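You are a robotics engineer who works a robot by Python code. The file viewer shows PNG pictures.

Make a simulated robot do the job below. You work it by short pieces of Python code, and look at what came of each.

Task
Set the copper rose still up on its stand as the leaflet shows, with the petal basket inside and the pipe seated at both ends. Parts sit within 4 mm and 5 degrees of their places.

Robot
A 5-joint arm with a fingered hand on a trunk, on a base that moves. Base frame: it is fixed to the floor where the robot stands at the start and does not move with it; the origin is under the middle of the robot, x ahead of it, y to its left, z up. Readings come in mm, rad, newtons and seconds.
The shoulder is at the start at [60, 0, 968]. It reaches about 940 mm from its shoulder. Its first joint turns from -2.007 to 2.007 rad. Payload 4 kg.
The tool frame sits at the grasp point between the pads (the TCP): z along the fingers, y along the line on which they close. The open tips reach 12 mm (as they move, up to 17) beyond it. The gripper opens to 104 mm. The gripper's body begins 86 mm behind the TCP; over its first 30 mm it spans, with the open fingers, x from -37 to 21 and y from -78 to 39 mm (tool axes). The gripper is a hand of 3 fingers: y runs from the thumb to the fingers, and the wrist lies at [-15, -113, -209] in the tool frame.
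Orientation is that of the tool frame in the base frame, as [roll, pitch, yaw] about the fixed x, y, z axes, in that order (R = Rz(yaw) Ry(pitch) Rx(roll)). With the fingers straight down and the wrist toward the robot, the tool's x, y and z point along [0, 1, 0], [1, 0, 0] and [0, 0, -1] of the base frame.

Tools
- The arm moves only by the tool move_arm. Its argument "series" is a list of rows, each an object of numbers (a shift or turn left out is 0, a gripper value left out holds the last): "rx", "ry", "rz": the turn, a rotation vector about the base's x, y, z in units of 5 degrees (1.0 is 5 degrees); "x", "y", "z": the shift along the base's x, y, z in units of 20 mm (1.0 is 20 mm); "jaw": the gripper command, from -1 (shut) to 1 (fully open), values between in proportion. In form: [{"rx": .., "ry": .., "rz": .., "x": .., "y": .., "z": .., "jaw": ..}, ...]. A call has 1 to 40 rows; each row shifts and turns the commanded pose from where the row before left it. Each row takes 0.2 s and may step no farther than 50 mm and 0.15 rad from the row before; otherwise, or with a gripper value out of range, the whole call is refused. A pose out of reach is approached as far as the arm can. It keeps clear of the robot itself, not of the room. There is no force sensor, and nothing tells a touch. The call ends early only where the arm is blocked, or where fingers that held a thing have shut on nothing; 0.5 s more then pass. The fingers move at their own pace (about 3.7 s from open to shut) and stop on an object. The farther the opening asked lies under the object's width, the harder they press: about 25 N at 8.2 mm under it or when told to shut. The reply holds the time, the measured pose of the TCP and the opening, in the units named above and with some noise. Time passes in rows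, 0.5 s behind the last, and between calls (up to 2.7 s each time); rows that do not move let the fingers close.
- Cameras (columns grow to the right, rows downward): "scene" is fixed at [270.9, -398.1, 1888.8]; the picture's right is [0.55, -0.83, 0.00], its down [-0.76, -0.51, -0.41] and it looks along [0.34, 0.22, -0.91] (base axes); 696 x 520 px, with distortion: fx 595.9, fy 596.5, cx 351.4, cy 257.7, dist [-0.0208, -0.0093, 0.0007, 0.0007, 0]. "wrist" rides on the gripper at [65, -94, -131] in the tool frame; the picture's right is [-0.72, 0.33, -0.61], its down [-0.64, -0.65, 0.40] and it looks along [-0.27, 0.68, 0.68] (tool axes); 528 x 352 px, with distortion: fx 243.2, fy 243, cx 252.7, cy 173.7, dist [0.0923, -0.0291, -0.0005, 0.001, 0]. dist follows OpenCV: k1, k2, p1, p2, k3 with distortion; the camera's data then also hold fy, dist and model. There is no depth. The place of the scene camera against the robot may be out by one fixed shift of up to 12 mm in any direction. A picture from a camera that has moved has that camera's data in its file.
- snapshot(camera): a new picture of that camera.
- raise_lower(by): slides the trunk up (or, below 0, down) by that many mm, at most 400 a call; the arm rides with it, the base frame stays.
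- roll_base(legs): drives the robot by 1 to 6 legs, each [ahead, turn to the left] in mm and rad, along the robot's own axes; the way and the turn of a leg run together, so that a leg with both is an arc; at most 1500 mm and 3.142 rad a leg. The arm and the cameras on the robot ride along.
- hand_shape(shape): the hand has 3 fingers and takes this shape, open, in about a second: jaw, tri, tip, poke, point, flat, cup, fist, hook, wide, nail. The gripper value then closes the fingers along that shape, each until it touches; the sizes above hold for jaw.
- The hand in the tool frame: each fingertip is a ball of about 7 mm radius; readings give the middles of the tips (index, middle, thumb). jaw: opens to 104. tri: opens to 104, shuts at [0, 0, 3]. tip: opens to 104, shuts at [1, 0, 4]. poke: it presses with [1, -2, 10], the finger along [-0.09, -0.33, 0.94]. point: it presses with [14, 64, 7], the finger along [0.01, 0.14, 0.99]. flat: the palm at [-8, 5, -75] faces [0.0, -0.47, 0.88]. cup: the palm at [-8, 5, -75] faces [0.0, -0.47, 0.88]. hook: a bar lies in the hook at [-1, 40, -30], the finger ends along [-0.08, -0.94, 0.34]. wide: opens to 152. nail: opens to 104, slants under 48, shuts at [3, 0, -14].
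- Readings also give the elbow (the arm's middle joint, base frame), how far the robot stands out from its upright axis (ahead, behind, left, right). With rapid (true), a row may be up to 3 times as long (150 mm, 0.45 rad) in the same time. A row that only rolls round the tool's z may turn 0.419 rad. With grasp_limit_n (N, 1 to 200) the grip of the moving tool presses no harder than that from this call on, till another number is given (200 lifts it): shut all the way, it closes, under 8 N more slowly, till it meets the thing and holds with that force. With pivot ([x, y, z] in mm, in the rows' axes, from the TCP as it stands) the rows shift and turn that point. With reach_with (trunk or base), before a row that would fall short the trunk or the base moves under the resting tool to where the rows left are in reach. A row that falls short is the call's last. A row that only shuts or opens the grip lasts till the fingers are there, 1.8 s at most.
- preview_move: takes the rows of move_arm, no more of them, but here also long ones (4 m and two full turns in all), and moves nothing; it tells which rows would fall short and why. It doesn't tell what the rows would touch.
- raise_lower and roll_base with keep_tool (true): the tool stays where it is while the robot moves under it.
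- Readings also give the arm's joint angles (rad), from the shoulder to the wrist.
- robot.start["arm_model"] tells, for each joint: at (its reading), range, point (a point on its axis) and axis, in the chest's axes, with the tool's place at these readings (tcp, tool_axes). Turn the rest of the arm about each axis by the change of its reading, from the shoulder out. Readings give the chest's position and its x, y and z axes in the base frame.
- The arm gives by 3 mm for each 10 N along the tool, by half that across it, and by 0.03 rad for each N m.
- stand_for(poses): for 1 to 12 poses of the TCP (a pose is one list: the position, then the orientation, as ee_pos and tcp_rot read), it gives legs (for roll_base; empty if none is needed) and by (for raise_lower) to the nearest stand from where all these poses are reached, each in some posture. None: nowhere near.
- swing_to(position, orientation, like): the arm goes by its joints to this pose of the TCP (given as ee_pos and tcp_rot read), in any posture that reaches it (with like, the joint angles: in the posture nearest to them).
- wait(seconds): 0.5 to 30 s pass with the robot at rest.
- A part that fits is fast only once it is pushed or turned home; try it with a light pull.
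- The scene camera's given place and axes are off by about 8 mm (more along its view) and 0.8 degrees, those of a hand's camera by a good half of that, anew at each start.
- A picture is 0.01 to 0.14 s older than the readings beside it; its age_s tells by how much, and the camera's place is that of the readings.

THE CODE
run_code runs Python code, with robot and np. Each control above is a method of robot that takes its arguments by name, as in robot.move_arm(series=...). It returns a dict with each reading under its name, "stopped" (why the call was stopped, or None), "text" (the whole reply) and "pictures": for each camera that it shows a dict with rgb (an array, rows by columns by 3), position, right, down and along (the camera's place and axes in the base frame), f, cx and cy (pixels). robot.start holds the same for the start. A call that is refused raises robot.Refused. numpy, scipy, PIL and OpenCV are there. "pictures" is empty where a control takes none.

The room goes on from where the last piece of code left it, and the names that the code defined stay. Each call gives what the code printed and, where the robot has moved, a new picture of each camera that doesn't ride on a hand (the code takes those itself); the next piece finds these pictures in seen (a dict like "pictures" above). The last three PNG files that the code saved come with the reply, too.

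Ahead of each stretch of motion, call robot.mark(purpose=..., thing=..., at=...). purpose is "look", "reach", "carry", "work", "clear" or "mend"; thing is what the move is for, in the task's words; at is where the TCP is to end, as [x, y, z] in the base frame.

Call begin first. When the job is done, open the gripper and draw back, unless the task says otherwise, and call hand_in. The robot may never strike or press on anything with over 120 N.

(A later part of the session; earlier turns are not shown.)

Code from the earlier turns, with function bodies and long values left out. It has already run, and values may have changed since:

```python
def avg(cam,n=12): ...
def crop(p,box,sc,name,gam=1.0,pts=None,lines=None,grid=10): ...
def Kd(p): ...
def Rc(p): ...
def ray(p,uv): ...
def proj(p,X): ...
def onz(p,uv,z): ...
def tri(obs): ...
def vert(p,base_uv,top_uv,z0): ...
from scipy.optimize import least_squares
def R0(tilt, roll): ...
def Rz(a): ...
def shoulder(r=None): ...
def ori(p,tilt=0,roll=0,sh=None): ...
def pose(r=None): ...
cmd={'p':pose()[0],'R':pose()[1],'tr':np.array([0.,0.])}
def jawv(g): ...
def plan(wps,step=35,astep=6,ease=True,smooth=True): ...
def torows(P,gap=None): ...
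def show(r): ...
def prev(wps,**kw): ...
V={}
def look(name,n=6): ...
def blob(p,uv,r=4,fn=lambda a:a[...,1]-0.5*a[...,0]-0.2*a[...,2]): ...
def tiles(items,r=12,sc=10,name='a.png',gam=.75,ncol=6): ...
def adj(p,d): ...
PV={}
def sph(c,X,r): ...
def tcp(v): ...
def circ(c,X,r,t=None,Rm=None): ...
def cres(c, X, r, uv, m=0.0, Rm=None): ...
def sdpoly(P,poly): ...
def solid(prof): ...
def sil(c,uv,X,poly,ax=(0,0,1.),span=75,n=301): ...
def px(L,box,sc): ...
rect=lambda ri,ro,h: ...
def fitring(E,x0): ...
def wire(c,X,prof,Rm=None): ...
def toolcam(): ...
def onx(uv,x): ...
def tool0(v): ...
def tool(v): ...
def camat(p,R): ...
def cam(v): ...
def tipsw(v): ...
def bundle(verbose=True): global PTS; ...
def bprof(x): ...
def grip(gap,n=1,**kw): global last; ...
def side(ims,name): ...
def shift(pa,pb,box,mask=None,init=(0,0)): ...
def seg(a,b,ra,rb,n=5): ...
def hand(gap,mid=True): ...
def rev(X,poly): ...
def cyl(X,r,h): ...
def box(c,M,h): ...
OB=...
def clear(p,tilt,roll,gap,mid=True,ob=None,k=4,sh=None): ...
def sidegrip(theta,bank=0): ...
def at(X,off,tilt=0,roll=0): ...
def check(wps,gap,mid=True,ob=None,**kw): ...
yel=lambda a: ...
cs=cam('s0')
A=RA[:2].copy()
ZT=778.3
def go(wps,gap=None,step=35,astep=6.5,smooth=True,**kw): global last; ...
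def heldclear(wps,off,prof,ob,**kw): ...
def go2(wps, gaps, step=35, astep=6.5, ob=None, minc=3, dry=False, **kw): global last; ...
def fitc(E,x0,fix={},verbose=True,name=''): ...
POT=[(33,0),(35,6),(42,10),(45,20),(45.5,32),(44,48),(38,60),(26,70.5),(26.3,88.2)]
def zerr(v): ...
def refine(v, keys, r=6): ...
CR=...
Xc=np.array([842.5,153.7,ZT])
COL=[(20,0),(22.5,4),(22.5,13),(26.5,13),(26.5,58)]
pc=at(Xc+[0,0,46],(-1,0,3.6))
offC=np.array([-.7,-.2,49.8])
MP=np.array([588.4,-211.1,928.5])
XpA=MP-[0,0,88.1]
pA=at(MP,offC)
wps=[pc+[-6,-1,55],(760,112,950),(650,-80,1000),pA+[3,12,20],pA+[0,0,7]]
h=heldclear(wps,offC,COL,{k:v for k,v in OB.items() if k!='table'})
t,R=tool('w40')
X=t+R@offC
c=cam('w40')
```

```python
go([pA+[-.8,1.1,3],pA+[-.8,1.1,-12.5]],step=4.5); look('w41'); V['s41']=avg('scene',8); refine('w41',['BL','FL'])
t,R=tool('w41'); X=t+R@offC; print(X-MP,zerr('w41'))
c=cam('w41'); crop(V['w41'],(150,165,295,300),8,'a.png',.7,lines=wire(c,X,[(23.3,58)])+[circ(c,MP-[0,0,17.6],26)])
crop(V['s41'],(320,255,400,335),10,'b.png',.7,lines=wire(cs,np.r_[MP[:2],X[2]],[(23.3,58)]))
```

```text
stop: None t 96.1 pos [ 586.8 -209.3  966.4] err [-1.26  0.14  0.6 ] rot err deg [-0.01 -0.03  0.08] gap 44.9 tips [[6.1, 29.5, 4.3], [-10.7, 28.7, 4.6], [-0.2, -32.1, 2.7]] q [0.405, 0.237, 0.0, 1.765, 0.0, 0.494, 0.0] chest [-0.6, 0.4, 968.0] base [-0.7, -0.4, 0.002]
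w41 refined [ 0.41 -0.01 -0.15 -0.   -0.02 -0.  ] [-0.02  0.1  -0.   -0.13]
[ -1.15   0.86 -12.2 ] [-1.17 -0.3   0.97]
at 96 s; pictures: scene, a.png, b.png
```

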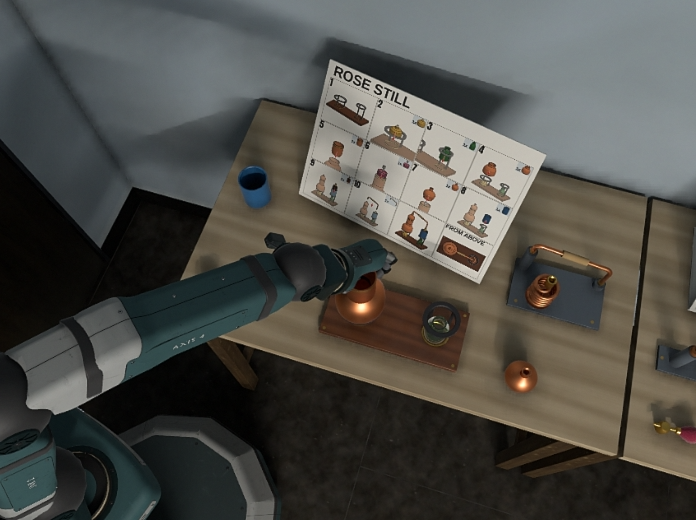

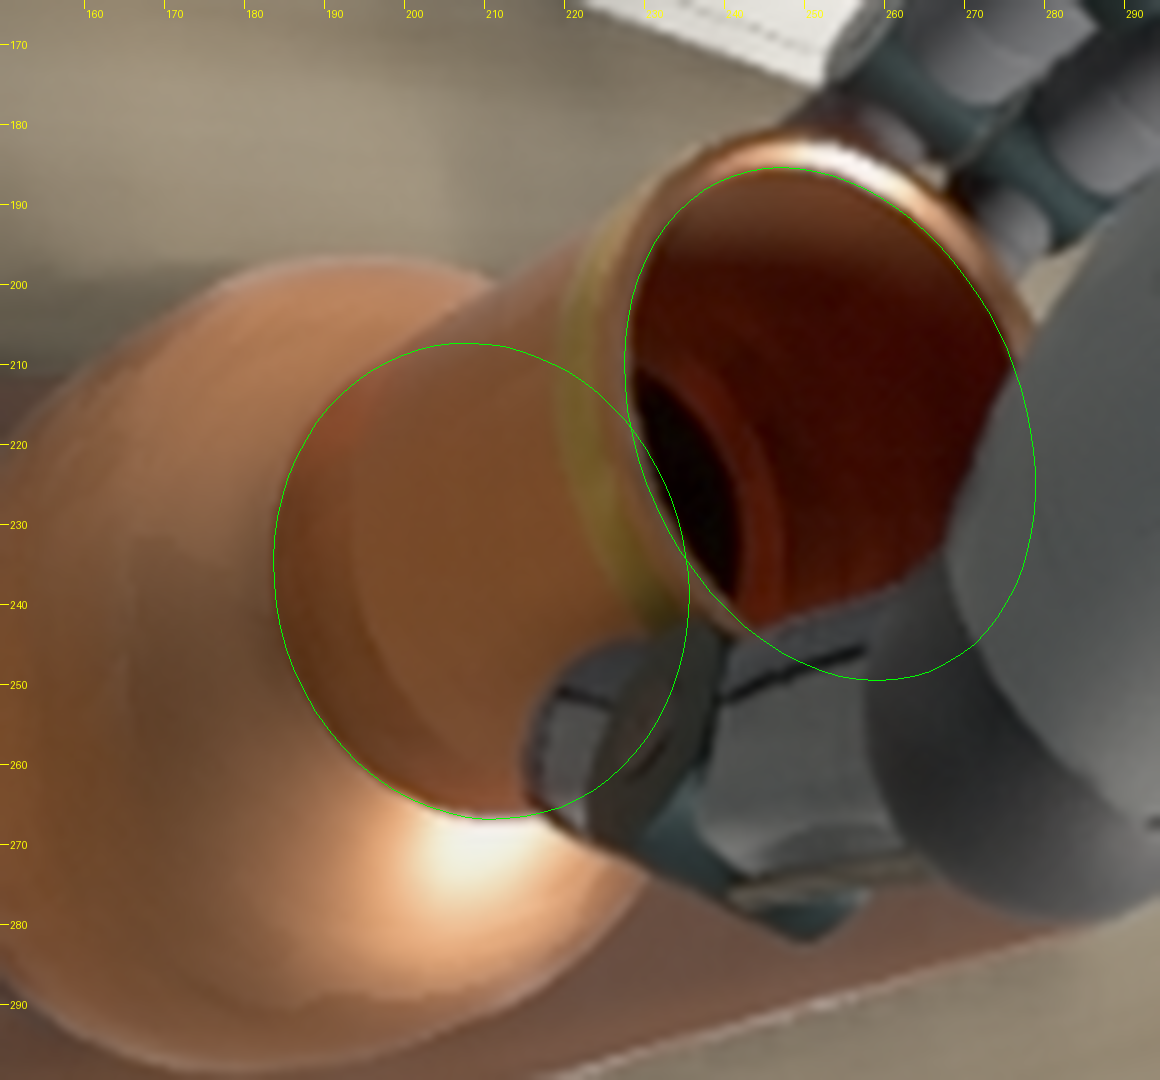

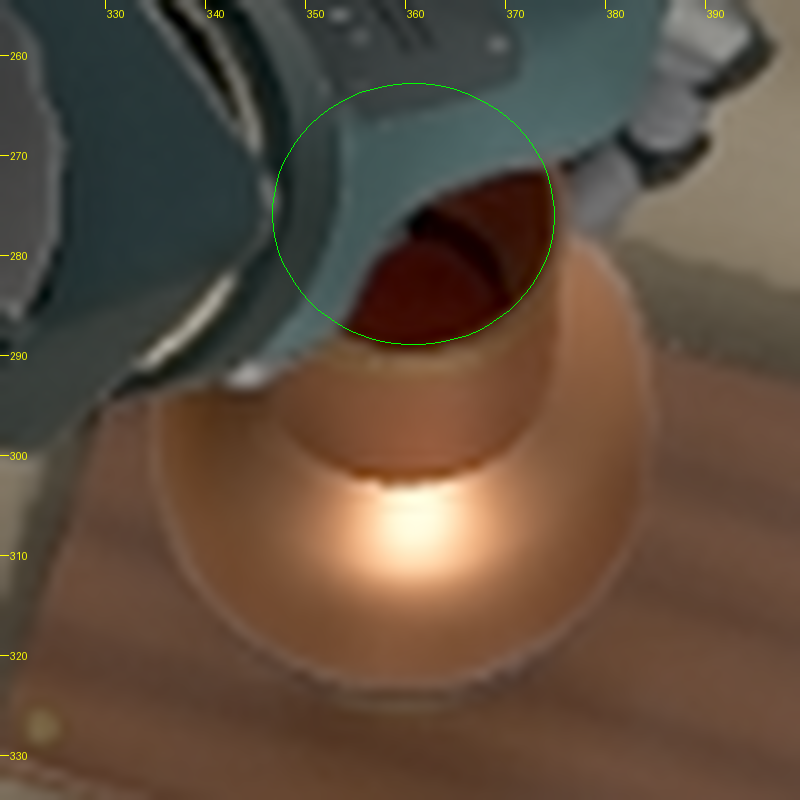

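```python
robot.mark(purpose='clear',thing='column',at=[*A,1000])
grip(67)
XcA=MP-[0,0,12]; OB['col']=rev(XcA,solid(COL))
Xk=np.array([471.1,66.5,ZT]); BAS=[(20,0),(22,2),(22.6,26),(5.5,28),(5.5,58.7)]
pk=at(Xk+[0,0,51],(-2.2,1,3.6))
robot.mark(purpose='reach',thing='petal basket',at=list(pk))
go2([cmd['p']+[0,0,30],(560,-150,1000),(490,10,925),pk+[0,0,34]],lambda i,q:67 if i<2 else 26,step=32); look('w42'); V['s42']=avg('scene',10)
c=cam('w42'); crop(V['w42'],(160,170,290,300),9,'a.png',.7,lines=wire(c,Xk,BAS[2:]))
crop(V['s42'],(325,250,395,330),12,'b.png',.7,lines=wire(cs,XcA,[(23.3,58)])); print(tool('w42')[0]-cmd['p'])
```

```text
stop: None t 97.2 pos [ 587.2 -208.5  964.6] err [-0.86  0.94 -1.2 ] rot err deg [0.01 0.03 0.08] gap 67.8 tips [[6.4, 40.7, 4.0], [-10.8, 40.6, 4.0], [0.1, -41.8, 2.9]] q [0.405, 0.237, 0.0, 1.766, 0.0, 0.496, 0.0] chest [-0.6, 0.3, 968.0] base [-0.7, -0.4, 0.002]
13 [((7.3, 'index', 'col'), 0, 67), ((13.3, 'middle', 'col'), 1, 67), ((14.5, 'middle', 'col'), 2, 26), ((22.0, 'index', 'basket'), 12, 26)]
stop: None t 100.2 pos [471.7  68.3 863.5] err [ 1.88 -0.25 -3.4 ] rot err deg [-0.05 -0.04 -0.07] gap 27.6 tips [[5.9, 19.7, 3.5], [-11.1, 20.9, 3.1], [0.3, -20.0, 2.6]] q [-0.126, -0.009, 0.0, 2.398, 0.0, 0.108, -0.003] chest [-0.6, 0.4, 968.0] base [-0.7, -0.4, 0.002]
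[ 1.91 -0.69 -1.59]
at 100 s; pictures: scene, a.png, b.png
```

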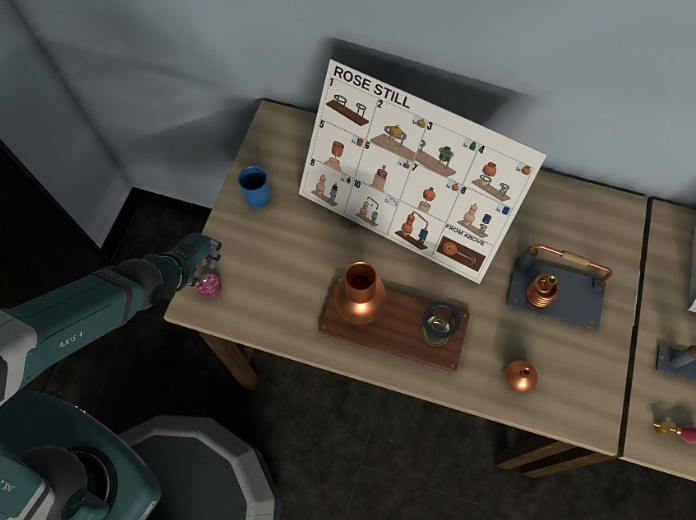

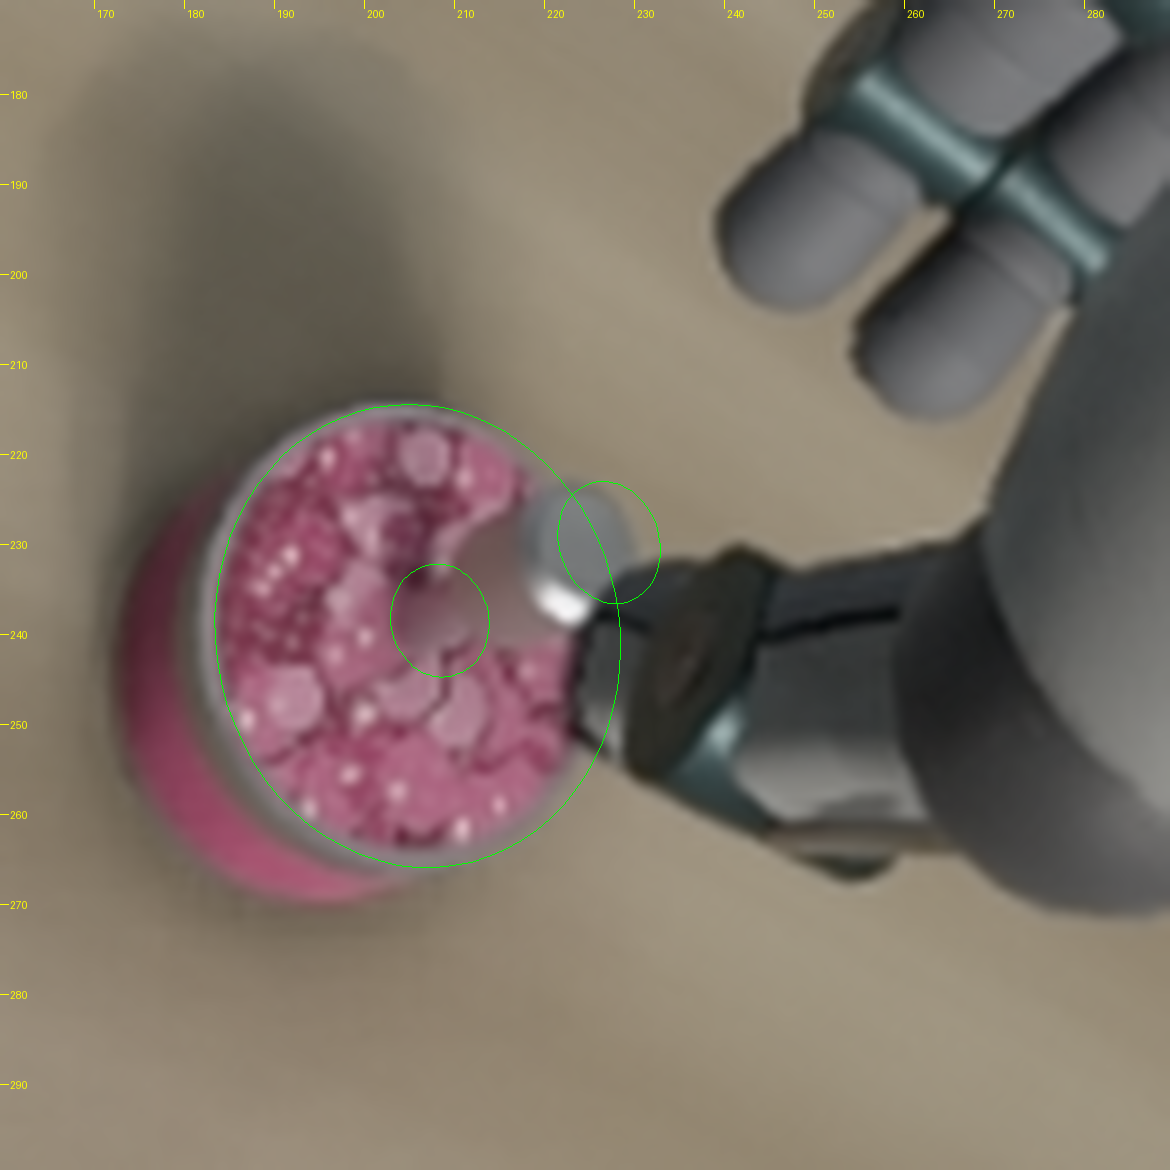

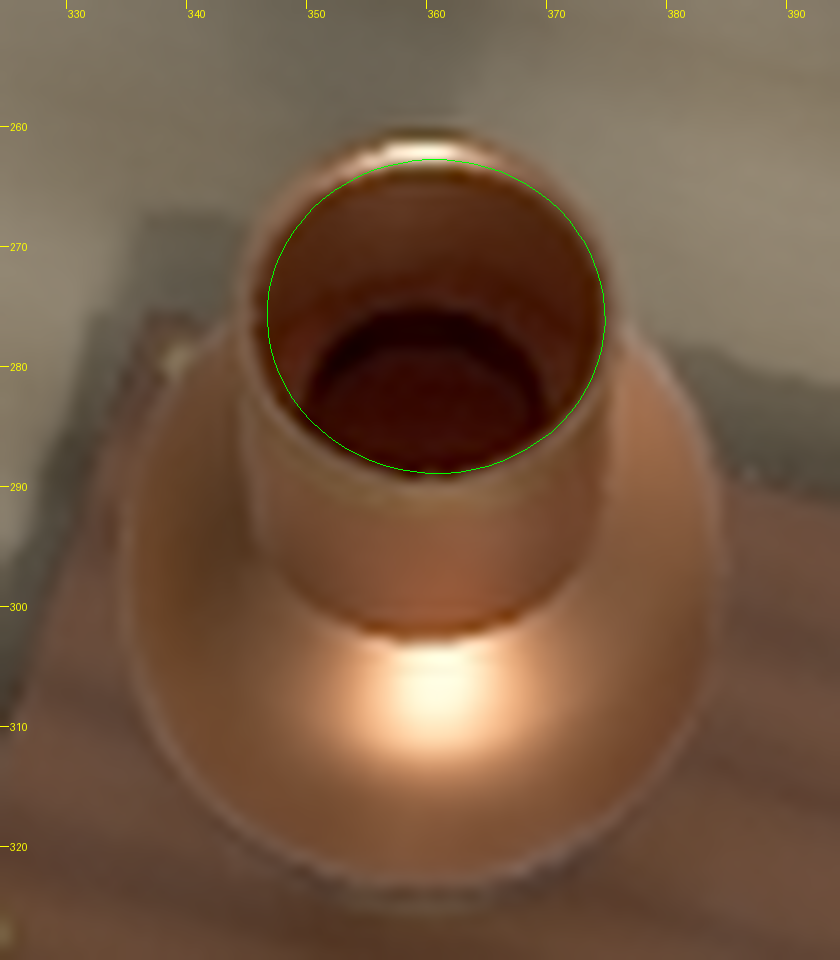

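```python
print(tri([(cs,(203.6,277.2)),(cam('w3'),(179.6,226.6)),(cam('w30'),(102.8,189.2)),(cam('w42'),(224.6,229.8))]))
for z in(833,835,837): print(z,[onz(cam(v),uv,z)[:2] for v,uv in(('s0',(203.6,277.2)),('w3',(179.6,226.6)),('w30',(102.8,189.2)),('w42',(224.6,229.8)))])
fitc({'w42':px([(400,402),(300,435),(230,510),(200,620),(225,750),(300,835),(420,870),(520,835),(490,430)],(160,170),9)},[471,66,804.5,22.6],{2:804.5},name='rim w42')
fitc({'w30':px([(270,242),(170,268),(105,320),(86,380),(115,460),(190,505),(270,514),(370,475),(425,410),(430,340),(380,272)],(40,130),5)},[471,66,804.5,22.6],{2:804.5},name='rim w30')
MC=fitc({'s0':px([(425,166),(310,205),(252,315),(305,432),(428,478),(548,432),(600,318),(545,208)],(325,250),12)},[*A,974,24],{2:974.2},name='col mouth')
fitc({'s0':px([(425,307),(350,335),(312,390),(500,335),(543,395)],(325,250),12)},[*A,930,16],{0:MC[0]+.5,1:MC[1]-.3},name='ledge')
```

```text
(array([471.41,  67.15, 835.23]), [array([0.1, 0.2]), array([-1. , -0.3]), array([-0.2,  0.3]), array([ 1.1, -0.4])])
833 [array([472.08,  68.6 ]), array([472.83,  65.87]), array([472.62,  67.35]), array([471.84,  67.07])]
835 [array([471.69,  67.72]), array([471.87,  66.21]), array([471.76,  67.2 ]), array([470.55,  67.71])]
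837 [array([471.31,  66.83]), array([470.9 ,  66.56]), array([470.9 ,  67.04]), array([469.26,  68.34])]
rim w42 [469.85  67.54 804.5   22.62] rms px 0.23
rim w30 [471.08  66.66 804.5   22.86] rms px 0.45
col mouth [ 587.13 -210.25  974.2    23.56] rms px 0.18
ledge [ 587.63 -210.55  935.95   16.96] rms px 0.11
at 100 s; pictures: none, as the robot has not moved
```

```python
Xk=np.array([470.8,67.2,ZT]); BAS=[(20,0),(22,2),(22.6,26.2),(5.5,28),(5.5,56.7)]
pk=at(Xk+[0,0,48],(-2.2,1,3.6))
go([pk+[-.8,.3,.8]],step=14); look('w43')
t,R=tool('w43'); print((Xk-t)@R)
TC=camat(np.zeros(3),np.eye(3))
crop(V['w43'],(175,170,290,280),9,'a.png',.7,lines=wire(cam('w43'),Xk,BAS[2:]))
```

```text
stop: None t 101.3 pos [468.8  70.8 829.4] err [ 0.08  1.25 -1.3 ] rot err deg [0.1  0.11 0.  ] gap 27.6 tips [[5.9, 19.7, 3.5], [-11.1, 20.9, 3.1], [0.3, -20.0, 2.6]] q [-0.134, 0.075, 0.0, 2.438, 0.0, -0.016, 0.002] chest [-0.5, 0.4, 968.0] base [-0.7, -0.4, 0.002]
[-3.57  1.67 51.55]
at 101 s; pictures: scene, a.png
```

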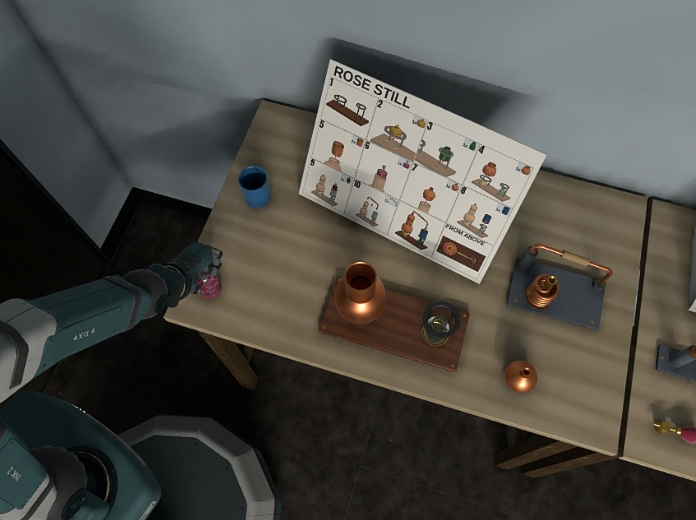

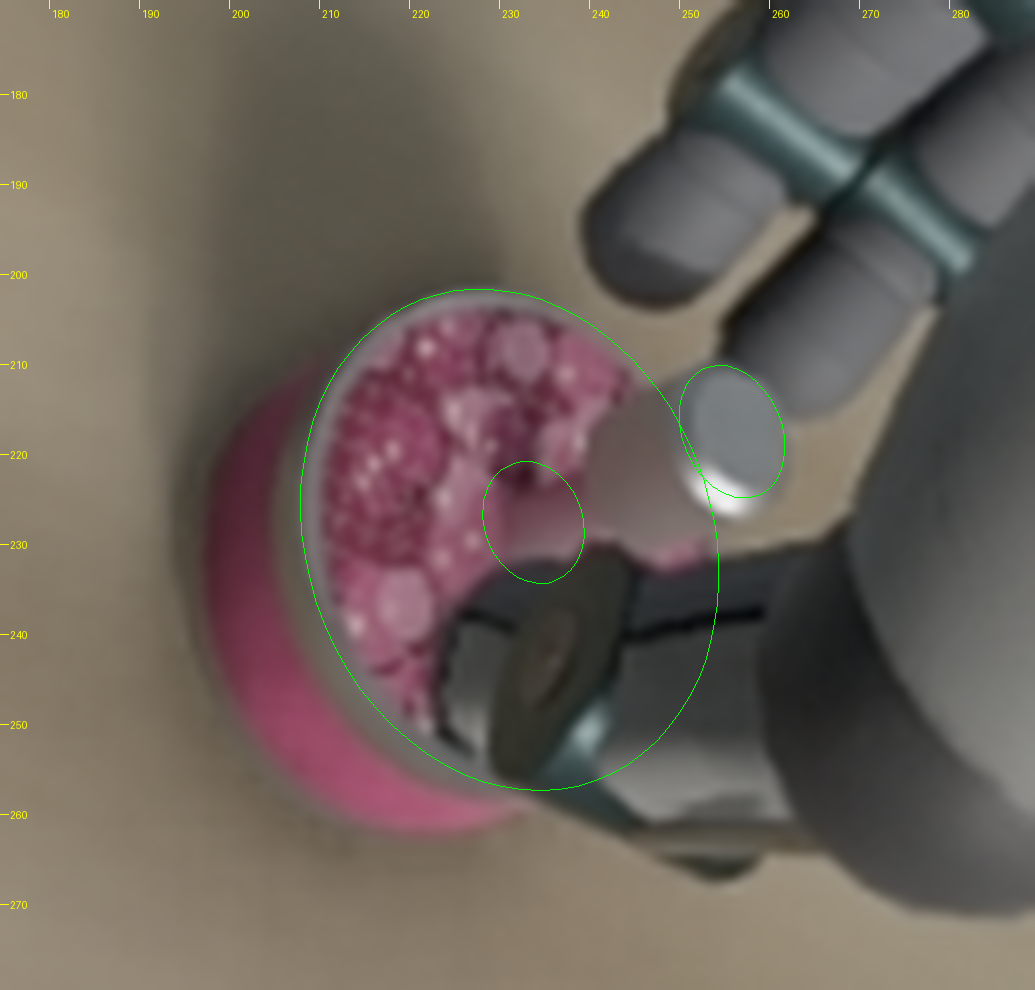

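```python
go([cmd['p']-cmd['R'][:,0]*1.8],gap=22)
grip(0,grasp_limit_n=8); look('w44')
t,R=tool('w44'); offK=(Xk-t)@R; print(offK)
robot.mark(purpose='carry',thing='petal basket',at=[*A,986])
go([cmd['p']+[0,0,9]],step=9); look('w45')
side([crop(V[v],(180,175,285,275),7,None,.7,lines=wire(camat(t,R),Xk,[BAS[1],BAS[2],BAS[4]])) for v in('w44','w45')],'a.png')
```

```text
stop: None t 102.0 pos [469.8  68.7 830.5] err [ 0.84  0.93 -0.2 ] rot err deg [-0.06  0.03  0.14] gap 24.0 tips [[6.5, 16.0, 3.0], [-10.9, 19.2, 3.0], [1.2, -13.2, 2.9]] q [-0.129, 0.077, 0.0, 2.436, 0.0, -0.016, -0.002] chest [-0.6, 0.4, 968.0] base [-0.7, -0.4, 0.002]
stop: None t 103.4 pos [469.7  68.7 830.5] err [ 0.74  0.93 -0.2 ] rot err deg [0.05 0.04 0.14] gap 5.5 tips [[6.1, 6.7, 4.5], [-10.8, 10.7, 3.6], [-0.1, -9.4, 2.4]] q [-0.131, 0.077, 0.0, 2.436, 0.0, -0.016, -0.002] chest [-0.6, 0.4, 968.0] base [-0.7, -0.4, 0.002]
[-1.44  1.11 52.01]
stop: None t 104.0 pos [468.1  68.2 837.2] err [-0.86  0.43 -2.5 ] rot err deg [-0.07  0.08  0.14] gap 5.4 tips [[6.1, 6.7, 4.5], [-10.8, 10.0, 3.1], [-0.1, -9.4, 2.4]] q [-0.129, 0.051, 0.0, 2.435, 0.0, 0.009, -0.002] chest [-0.4, 0.4, 968.0] base [-0.7, -0.4, 0.002]
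at 104 s; pictures: scene, a.png
```

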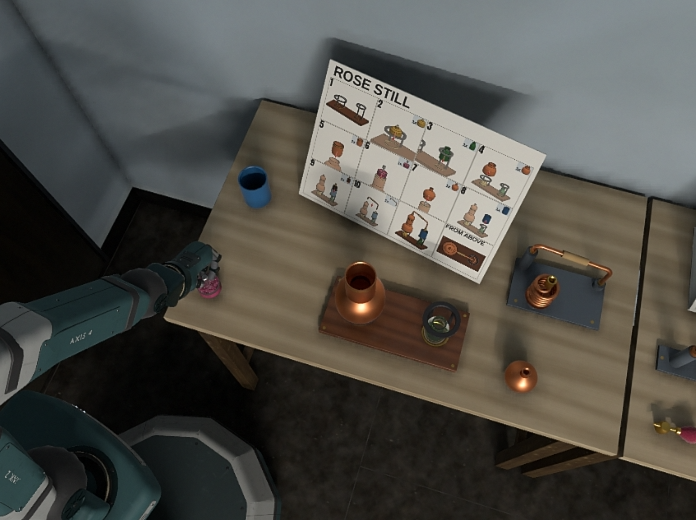

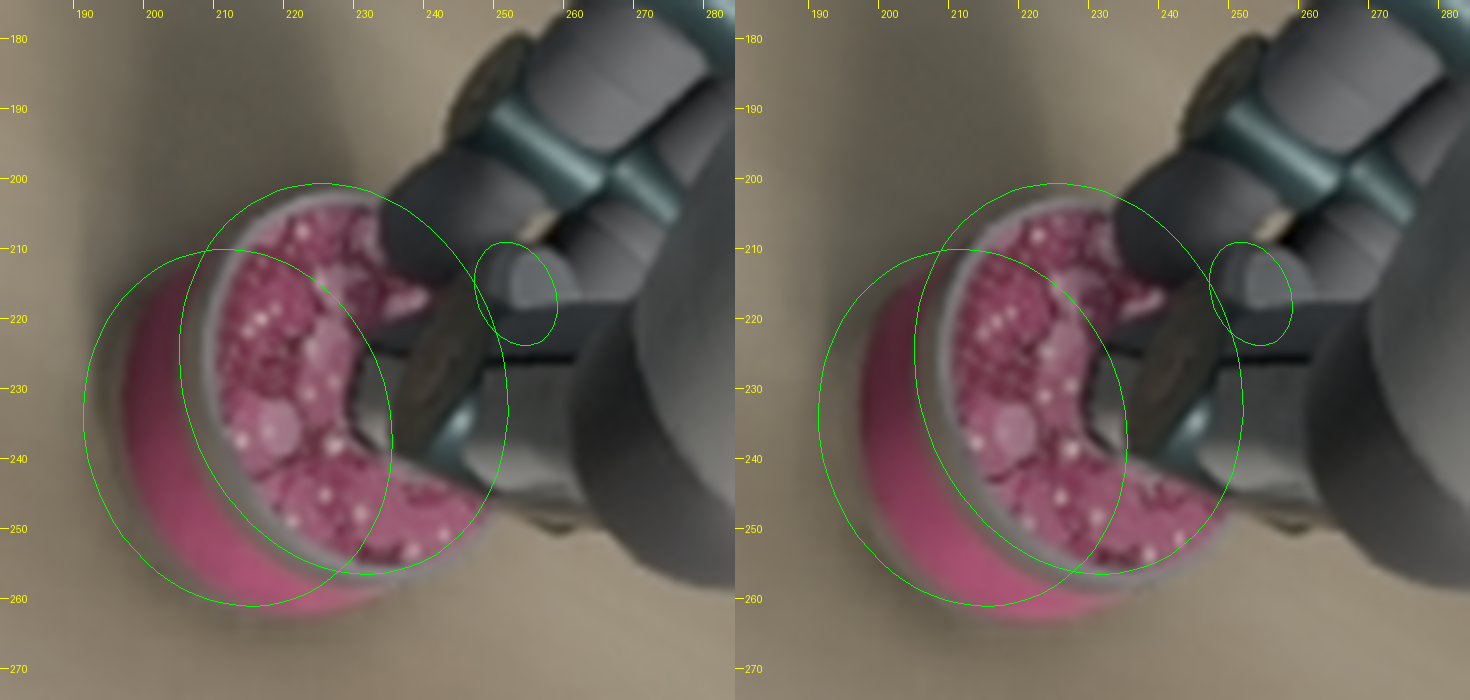

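```python
t,R=tool('w45')
def fittool(uv,z,r,x0=(0,0)):
    f=lambda x:cres(TC,(x[0],x[1],z),r,uv)
    s=least_squares(f,np.array(x0,float),jac=lambda y:np.array([(f(y+.05*e)-f(y-.05*e))/.1 for e in np.eye(2)]).T); print('tool fit',s.x,'rms',np.sqrt(np.mean(s.fun**2))); return s.x
xy=fittool(px(np.array([(1080,196),(1010,214),(960,270),(939,360),(955,450),(1010,535),(1080,583),(1140,592),(1205,555)])-[735,0],(180,175),7),52-26.2,22.7)
offK=np.r_[xy+(xy-[-3.8,1.2]),52]; print(offK)
BAS=[(19,0),(20.5,2),(22.6,26.2),(5.5,28),(5.5,56.7)]
MCc=np.array([587.5,-210.5,974.3]); OB.pop('basket')
pA=at(MCc,offK); p=cmd['p']
wps=[p+[5,-5,60],(520,-50,1005),(570,-165,1044),pA+[-2,6,17],pA+[0,0,7]]
h=heldclear(wps,offK,BAS,{k:v for k,v in OB.items() if k!='table'}); print(h); assert h[0][0][0]>5
go(wps,step=32); look('w46'); V['s46']=avg('scene',8); refine('w46',['BL','FL'],5)
t,R=tool('w46'); X=t+R@offK; print(X-MCc); print(shift(V['w45'],V['w46'],(210,208,228,250)))
c=cam('w46'); crop(V['w46'],(165,180,285,290),9,'a.png',.7,lines=wire(c,X,[BAS[1]])+[circ(TC,np.r_[xy,25.8],22.7),circ(c,MCc,26.5),circ(c,MCc,23.6)])
crop(V['s46'],(330,245,395,310),12,'b.png',.7,lines=wire(cs,np.r_[MCc[:2],X[2]],[BAS[1],BAS[2]]))
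```

```text
tool fit [-4.65  1.51] rms 0.3191944442487508
[-5.5   1.83 52.  ]
[((6.8, [588.0, -205.0, 1033.0]), 'col'), ((52.7, [588.0, -205.0, 1033.0]), 'pot'), ((133.3, [588.0, -205.0, 1033.0]), 'ringA'), ((136.6, [588.0, -205.0, 1033.0]), 'leg1')]
stop: None t 107.2 pos [ 586.7 -203.1 1031. ] err [-1.24  1.62 -2.3 ] rot err deg [0.13 0.17 0.22] gap 6.0 tips [[6.1, 6.7, 4.5], [-10.8, 10.0, 3.1], [0.1, -10.0, 2.3]] q [0.394, 0.187, 0.0, 1.637, 0.0, 0.674, -0.002] chest [-0.5, 0.3, 968.0] base [-0.7, -0.4, 0.002]
w46 refined [ 0.37  0.29 -0.24  0.02 -0.02  0.04] [-0.27  0.15  0.16 -0.19]
[-0.05  1.64  5.65]
(array([0.18, 0.57, 0.96, 2.21]), np.float64(10.696285788358319))
at 107 s; pictures: scene, a.png, b.png
```

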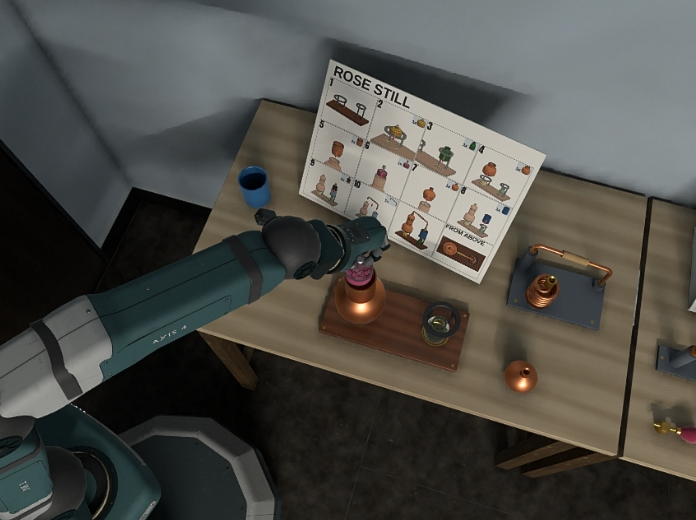

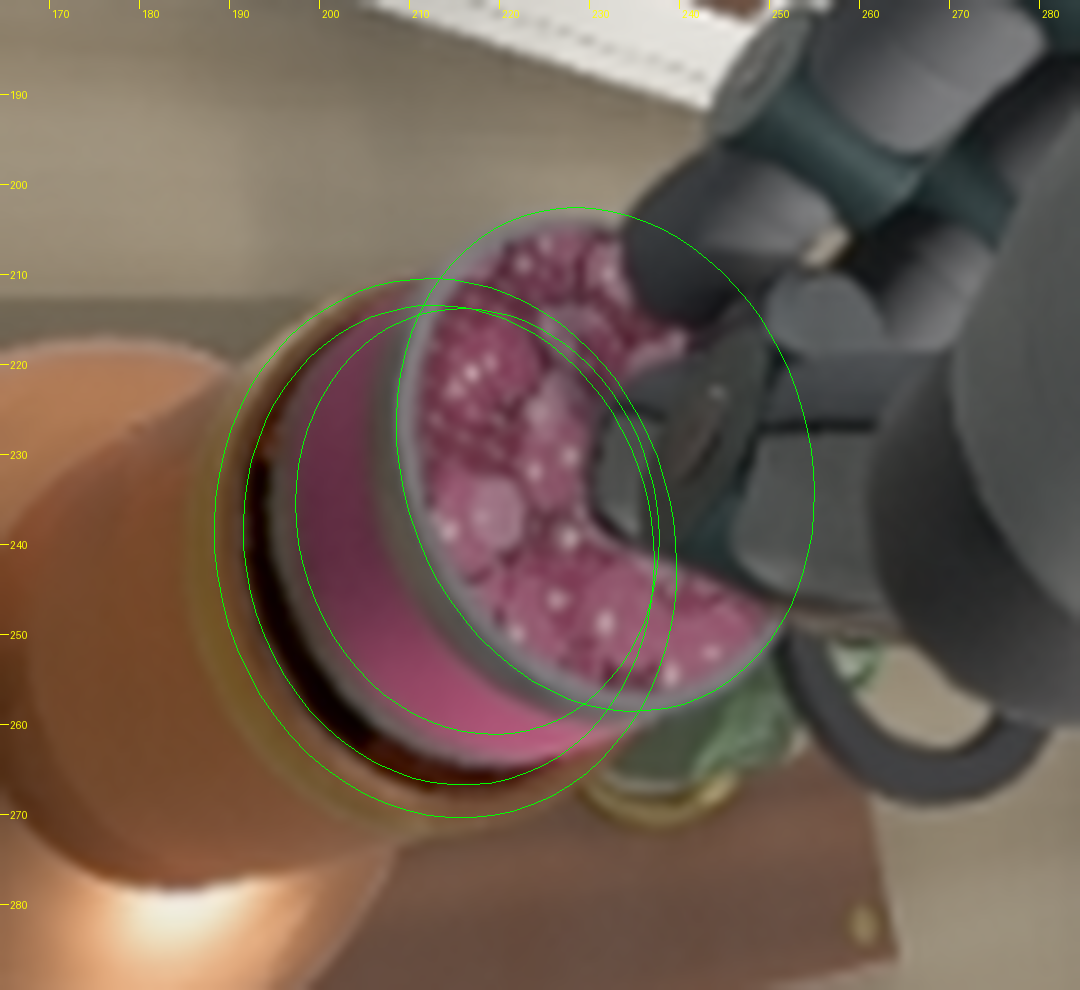

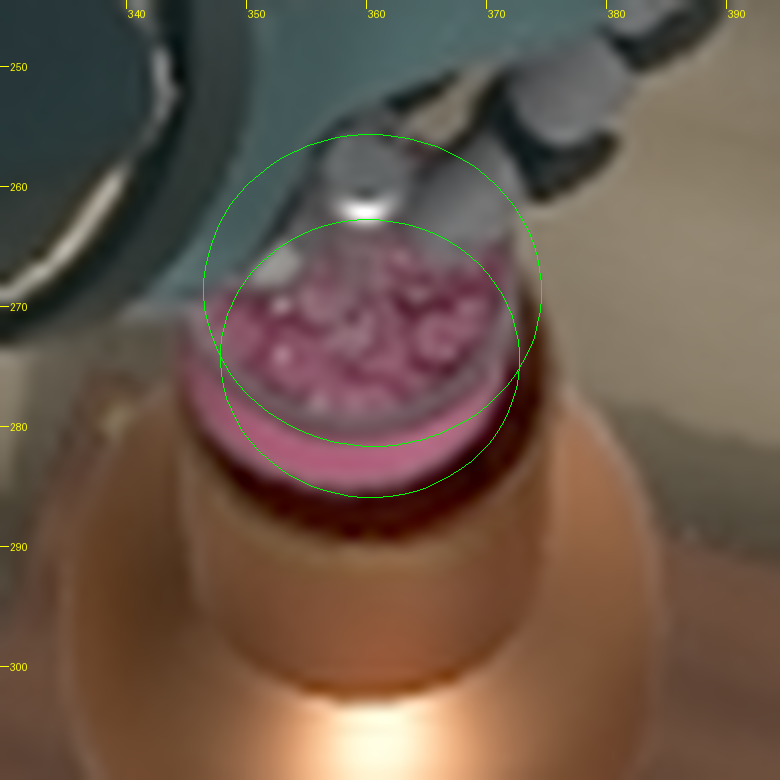

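```python
Eb={'w46':px([(330,345),(290,405),(270,490),(280,590),(325,680),(390,740),(480,768),(560,760)],(165,180),9),'s0':px([(184,350),(205,415),(260,468),(340,490),(420,472),(475,425),(502,370)],(330,245),12)}
b=fitc(Eb,[*A,981,22],name='base'); b2=fitc(Eb,[*A,981,22],{2:X[2]+1},name='base fixed z')
Er={'w46':px([(570,207),(480,235),(420,315),(398,420),(415,530),(470,625),(550,692),(640,712),(730,675)],(165,180),9),'s0':px([(195,335),(230,385),(290,415),(350,424),(420,408),(480,360),(512,300)],(330,245),12)}
fitc(Er,[*A,1005,22],name='rim'); fitc(Er,[*A,1005,22],{2:X[2]+26},name='rim fixed z')
Em={'w46':px([(340,320),(285,375),(252,450),(243,540),(265,650),(330,745),(410,788),(480,795),(560,772)],(165,180),9),'s0':px([(425,166),(310,205),(252,315),(305,432),(428,478),(548,432),(600,318),(545,208)],(325,250),12)}
m=fitc(Em,[*A,974,24],name='mouth')
print('knob',tri([(cs,(360,258.3)),(cam('w46'),(256.5,217.5))]),t+R@[-3.8,1.2,-4.7])
```

```text
base [ 585.49 -206.38  986.42   22.53] rms px 0.46
base fixed z [ 586.34 -207.48  980.95   21.53] rms px 0.93
rim [ 586.67 -206.36 1008.58   22.31] rms px 0.22
rim fixed z [ 587.46 -207.42 1005.95   22.26] rms px 0.55
mouth [ 586.89 -210.25  975.19   24.09] rms px 0.41
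knob (array([ 589.14, -207.34, 1037.57]), [array([-0.3,  0.7]), array([ 0.2, -1.5])]) [ 587.62 -207.09 1036.65]
at 107 s; pictures: none, as the robot has not moved
```

```python
go([cmd['p']+[.4,-3.2,-5]],step=3.5); look('w47'); V['s47']=avg('scene',8); refine('w47',['BL','FL'],5)
print(tool('w47')[0]-tool('w46')[0]); sh_=shift(V['s46'],V['s47'],(350,260,371,279),init=(1,2))[0]; print(sh_)
d=tool('w47')[0]-tool('w46')[0]; P0=np.array([586.7,-206.8,1007]); print(onz(cs,proj(cs,P0)+sh_[:2],P0[2]+d[2])-P0)
side([crop(V['w47'],(175,190,265,285),8,None,.7),crop(V['s47'],(330,245,395,310),12,None,.7)],'a.png')
```

```text
stop: None t 108.1 pos [ 587.3 -208.4 1026.2] err [-1.04 -0.48 -2.1 ] rot err deg [ 0.16  0.09 -0.02] gap 6.0 tips [[6.1, 6.7, 4.5], [-10.8, 10.0, 3.1], [0.1, -10.0, 2.3]] q [0.401, 0.194, 0.0, 1.644, 0.0, 0.66, 0.0] chest [-0.5, 0.3, 968.0] base [-0.7, -0.4, 0.002]
w47 refined [ 0.   -0.09  0.06 -0.01  0.    0.02] [-0.12 -0.05  0.13  0.04]
[-0.06 -4.58 -4.78]
[2.31 2.73 0.97 2.2 ]
[-0.27 -4.66 -4.78]
at 108 s; pictures: scene, a.png
```

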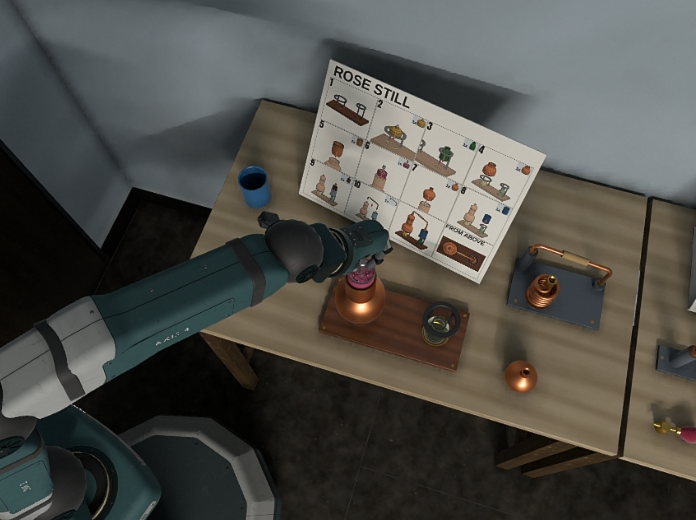

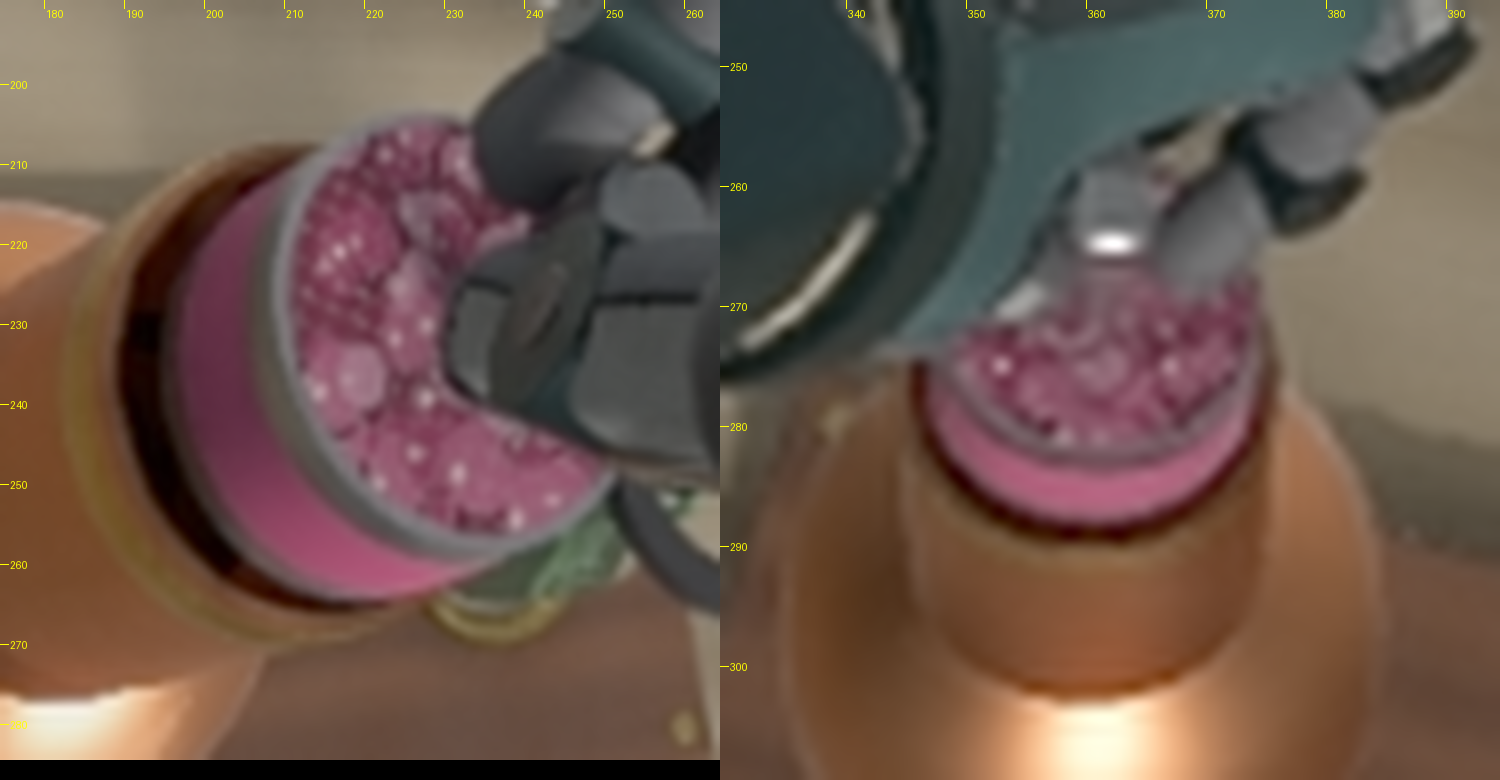

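```python
p0=cmd['p'].copy()
go([p0+[.3,.5,-12]],step=5); look('w48'); e=zerr('w48'); s_=shift(V['w47'],V['w48'],(213,210,228,248))[0]; print(e,s_)
if e[2]<1 and np.linalg.norm(s_[:2])<1.5:
    go([p0+[.3,.5,-38]],step=7); look('w49'); print(zerr('w49'),shift(V['w47'],V['w49'],(249,208,264,219))[0]); print(tool('w49')[0][2]-52)
    crop(V['w49'],(175,170,290,285),8,'a.png',.7)
else: crop(V['w48'],(175,170,290,285),8,'a.png',.7)
```

```text
stop: None t 109.2 pos [ 588.5 -207.8 1015.1] err [-0.14 -0.38 -1.2 ] rot err deg [ 0.16  0.09 -0.07] gap 6.0 tips [[6.1, 6.7, 4.5], [-10.8, 10.0, 3.1], [0.1, -10.0, 2.3]] q [0.401, 0.202, 0.0, 1.665, 0.0, 0.63, 0.0] chest [-0.4, 0.3, 968.0] base [-0.7, -0.4, 0.002]
[-0.01 -0.02 -0.51] [-0.07 -0.01  1.03  1.01]
stop: None t 110.5 pos [ 588.2 -206.9  988.7] err [-0.44  0.52 -1.6 ] rot err deg [ 0.16  0.09 -0.07] gap 6.0 tips [[6.1, 6.7, 4.5], [-10.8, 10.0, 3.1], [0.1, -10.0, 2.3]] q [0.401, 0.218, 0.0, 1.719, 0.0, 0.56, 0.0] chest [-0.5, 0.3, 968.0] base [-0.7, -0.4, 0.002]
[-0.66  0.1  -1.48] [ 0.03 -0.1   1.01  0.92]
937.1110761039376
at 111 s; pictures: scene, a.png
```

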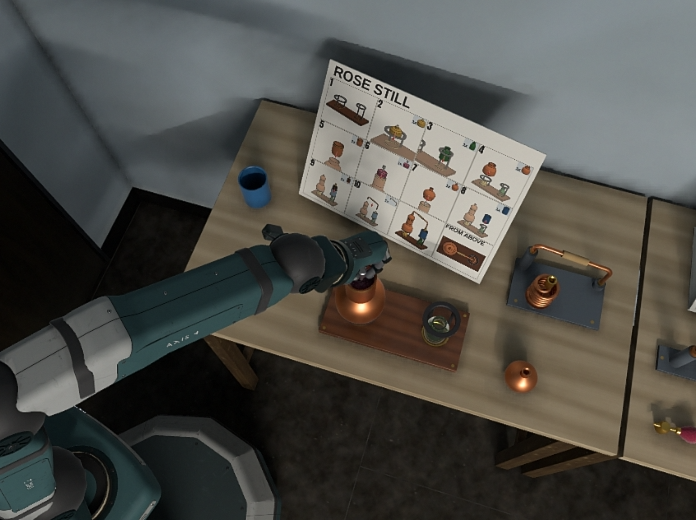

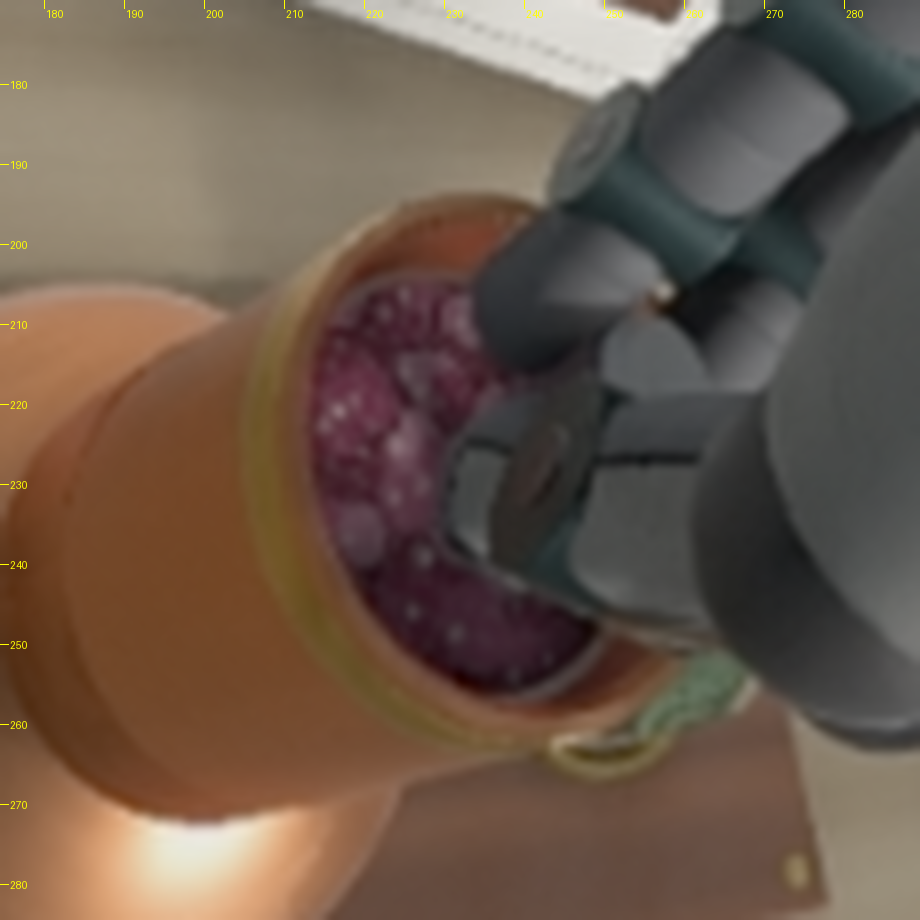

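```python
go([p0+[.3,.5,-43]],step=3); look('w50'); print(zerr('w50'),shift(V['w49'],V['w50'],(249,208,264,219))[0],shift(V['w49'],V['w50'],(219,212,229,242))[0]); print(tool('w50')[0][2]-52)
```

```text
stop: None t 111.4 pos [ 589.5 -208.4  984.5] err [ 0.86 -0.98 -0.8 ] rot err deg [ 0.06  0.14 -0.07] gap 6.0 tips [[6.1, 6.7, 4.5], [-10.8, 10.0, 3.1], [0.1, -10.0, 2.3]] q [0.403, 0.223, 0.0, 1.728, 0.0, 0.548, -0.002] chest [-0.5, 0.3, 968.0] base [-0.7, -0.4, 0.002]
[-0.01 -1.2  -0.45] [0.06 0.07 0.95 1.73] [-0.07 -0.67  1.88 11.16]
932.7995242058911
at 111 s; pictures: scene
```

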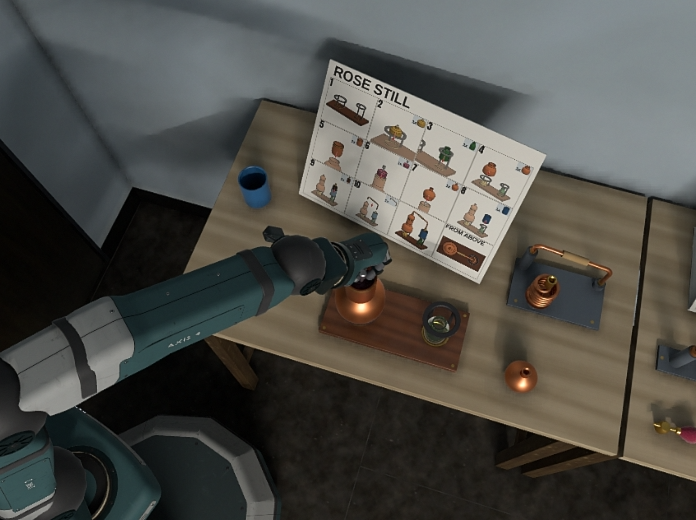

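```python
go([p0+[.3,.8,-46]],step=3); look('w51'); print(zerr('w51'),shift(V['w49'],V['w51'],(249,208,264,219))[0]); print(tool('w51')[0][2]-52)
for v in('w49','w50','w51'): refine(v,['BL','FL'],5); print(tool(v)[0])
side([crop(V[v],(190,180,280,275),8,None,.55) for v in('w50','w51')],'a.png')
```

```text
stop: None t 112.0 pos [ 587.5 -208.4  982.5] err [-1.14 -1.28  0.2 ] rot err deg [ 0.12 -0.01 -0.1 ] gap 6.3 tips [[6.1, 6.7, 4.5], [-10.3, 10.3, 3.1], [0.1, -10.0, 2.3]] q [0.401, 0.223, 0.0, 1.735, 0.0, 0.538, 0.0] chest [-0.8, 0.4, 968.0] base [-0.7, -0.4, 0.002]
[-1.12 -1.22  0.51] [0.23 0.4  0.88 4.73]
930.4370456562873
w49 refined [ 0.46 -0.45 -0.11 -0.04 -0.03  0.02] [-0.09  0.14  0.12 -0.15]
[ 588.66 -207.8   989.  ]
w50 refined [ 0.01 -0.48 -0.06 -0.04  0.    0.01] [-0.01  0.11  0.07 -0.05]
[ 588.64 -208.7   984.74]
w51 refined [ 0.3  -0.08 -0.21 -0.01 -0.01  0.02] [-0.12  0.15  0.09 -0.15]
[ 588.19 -208.01  982.23]
at 112 s; pictures: scene, a.png
```

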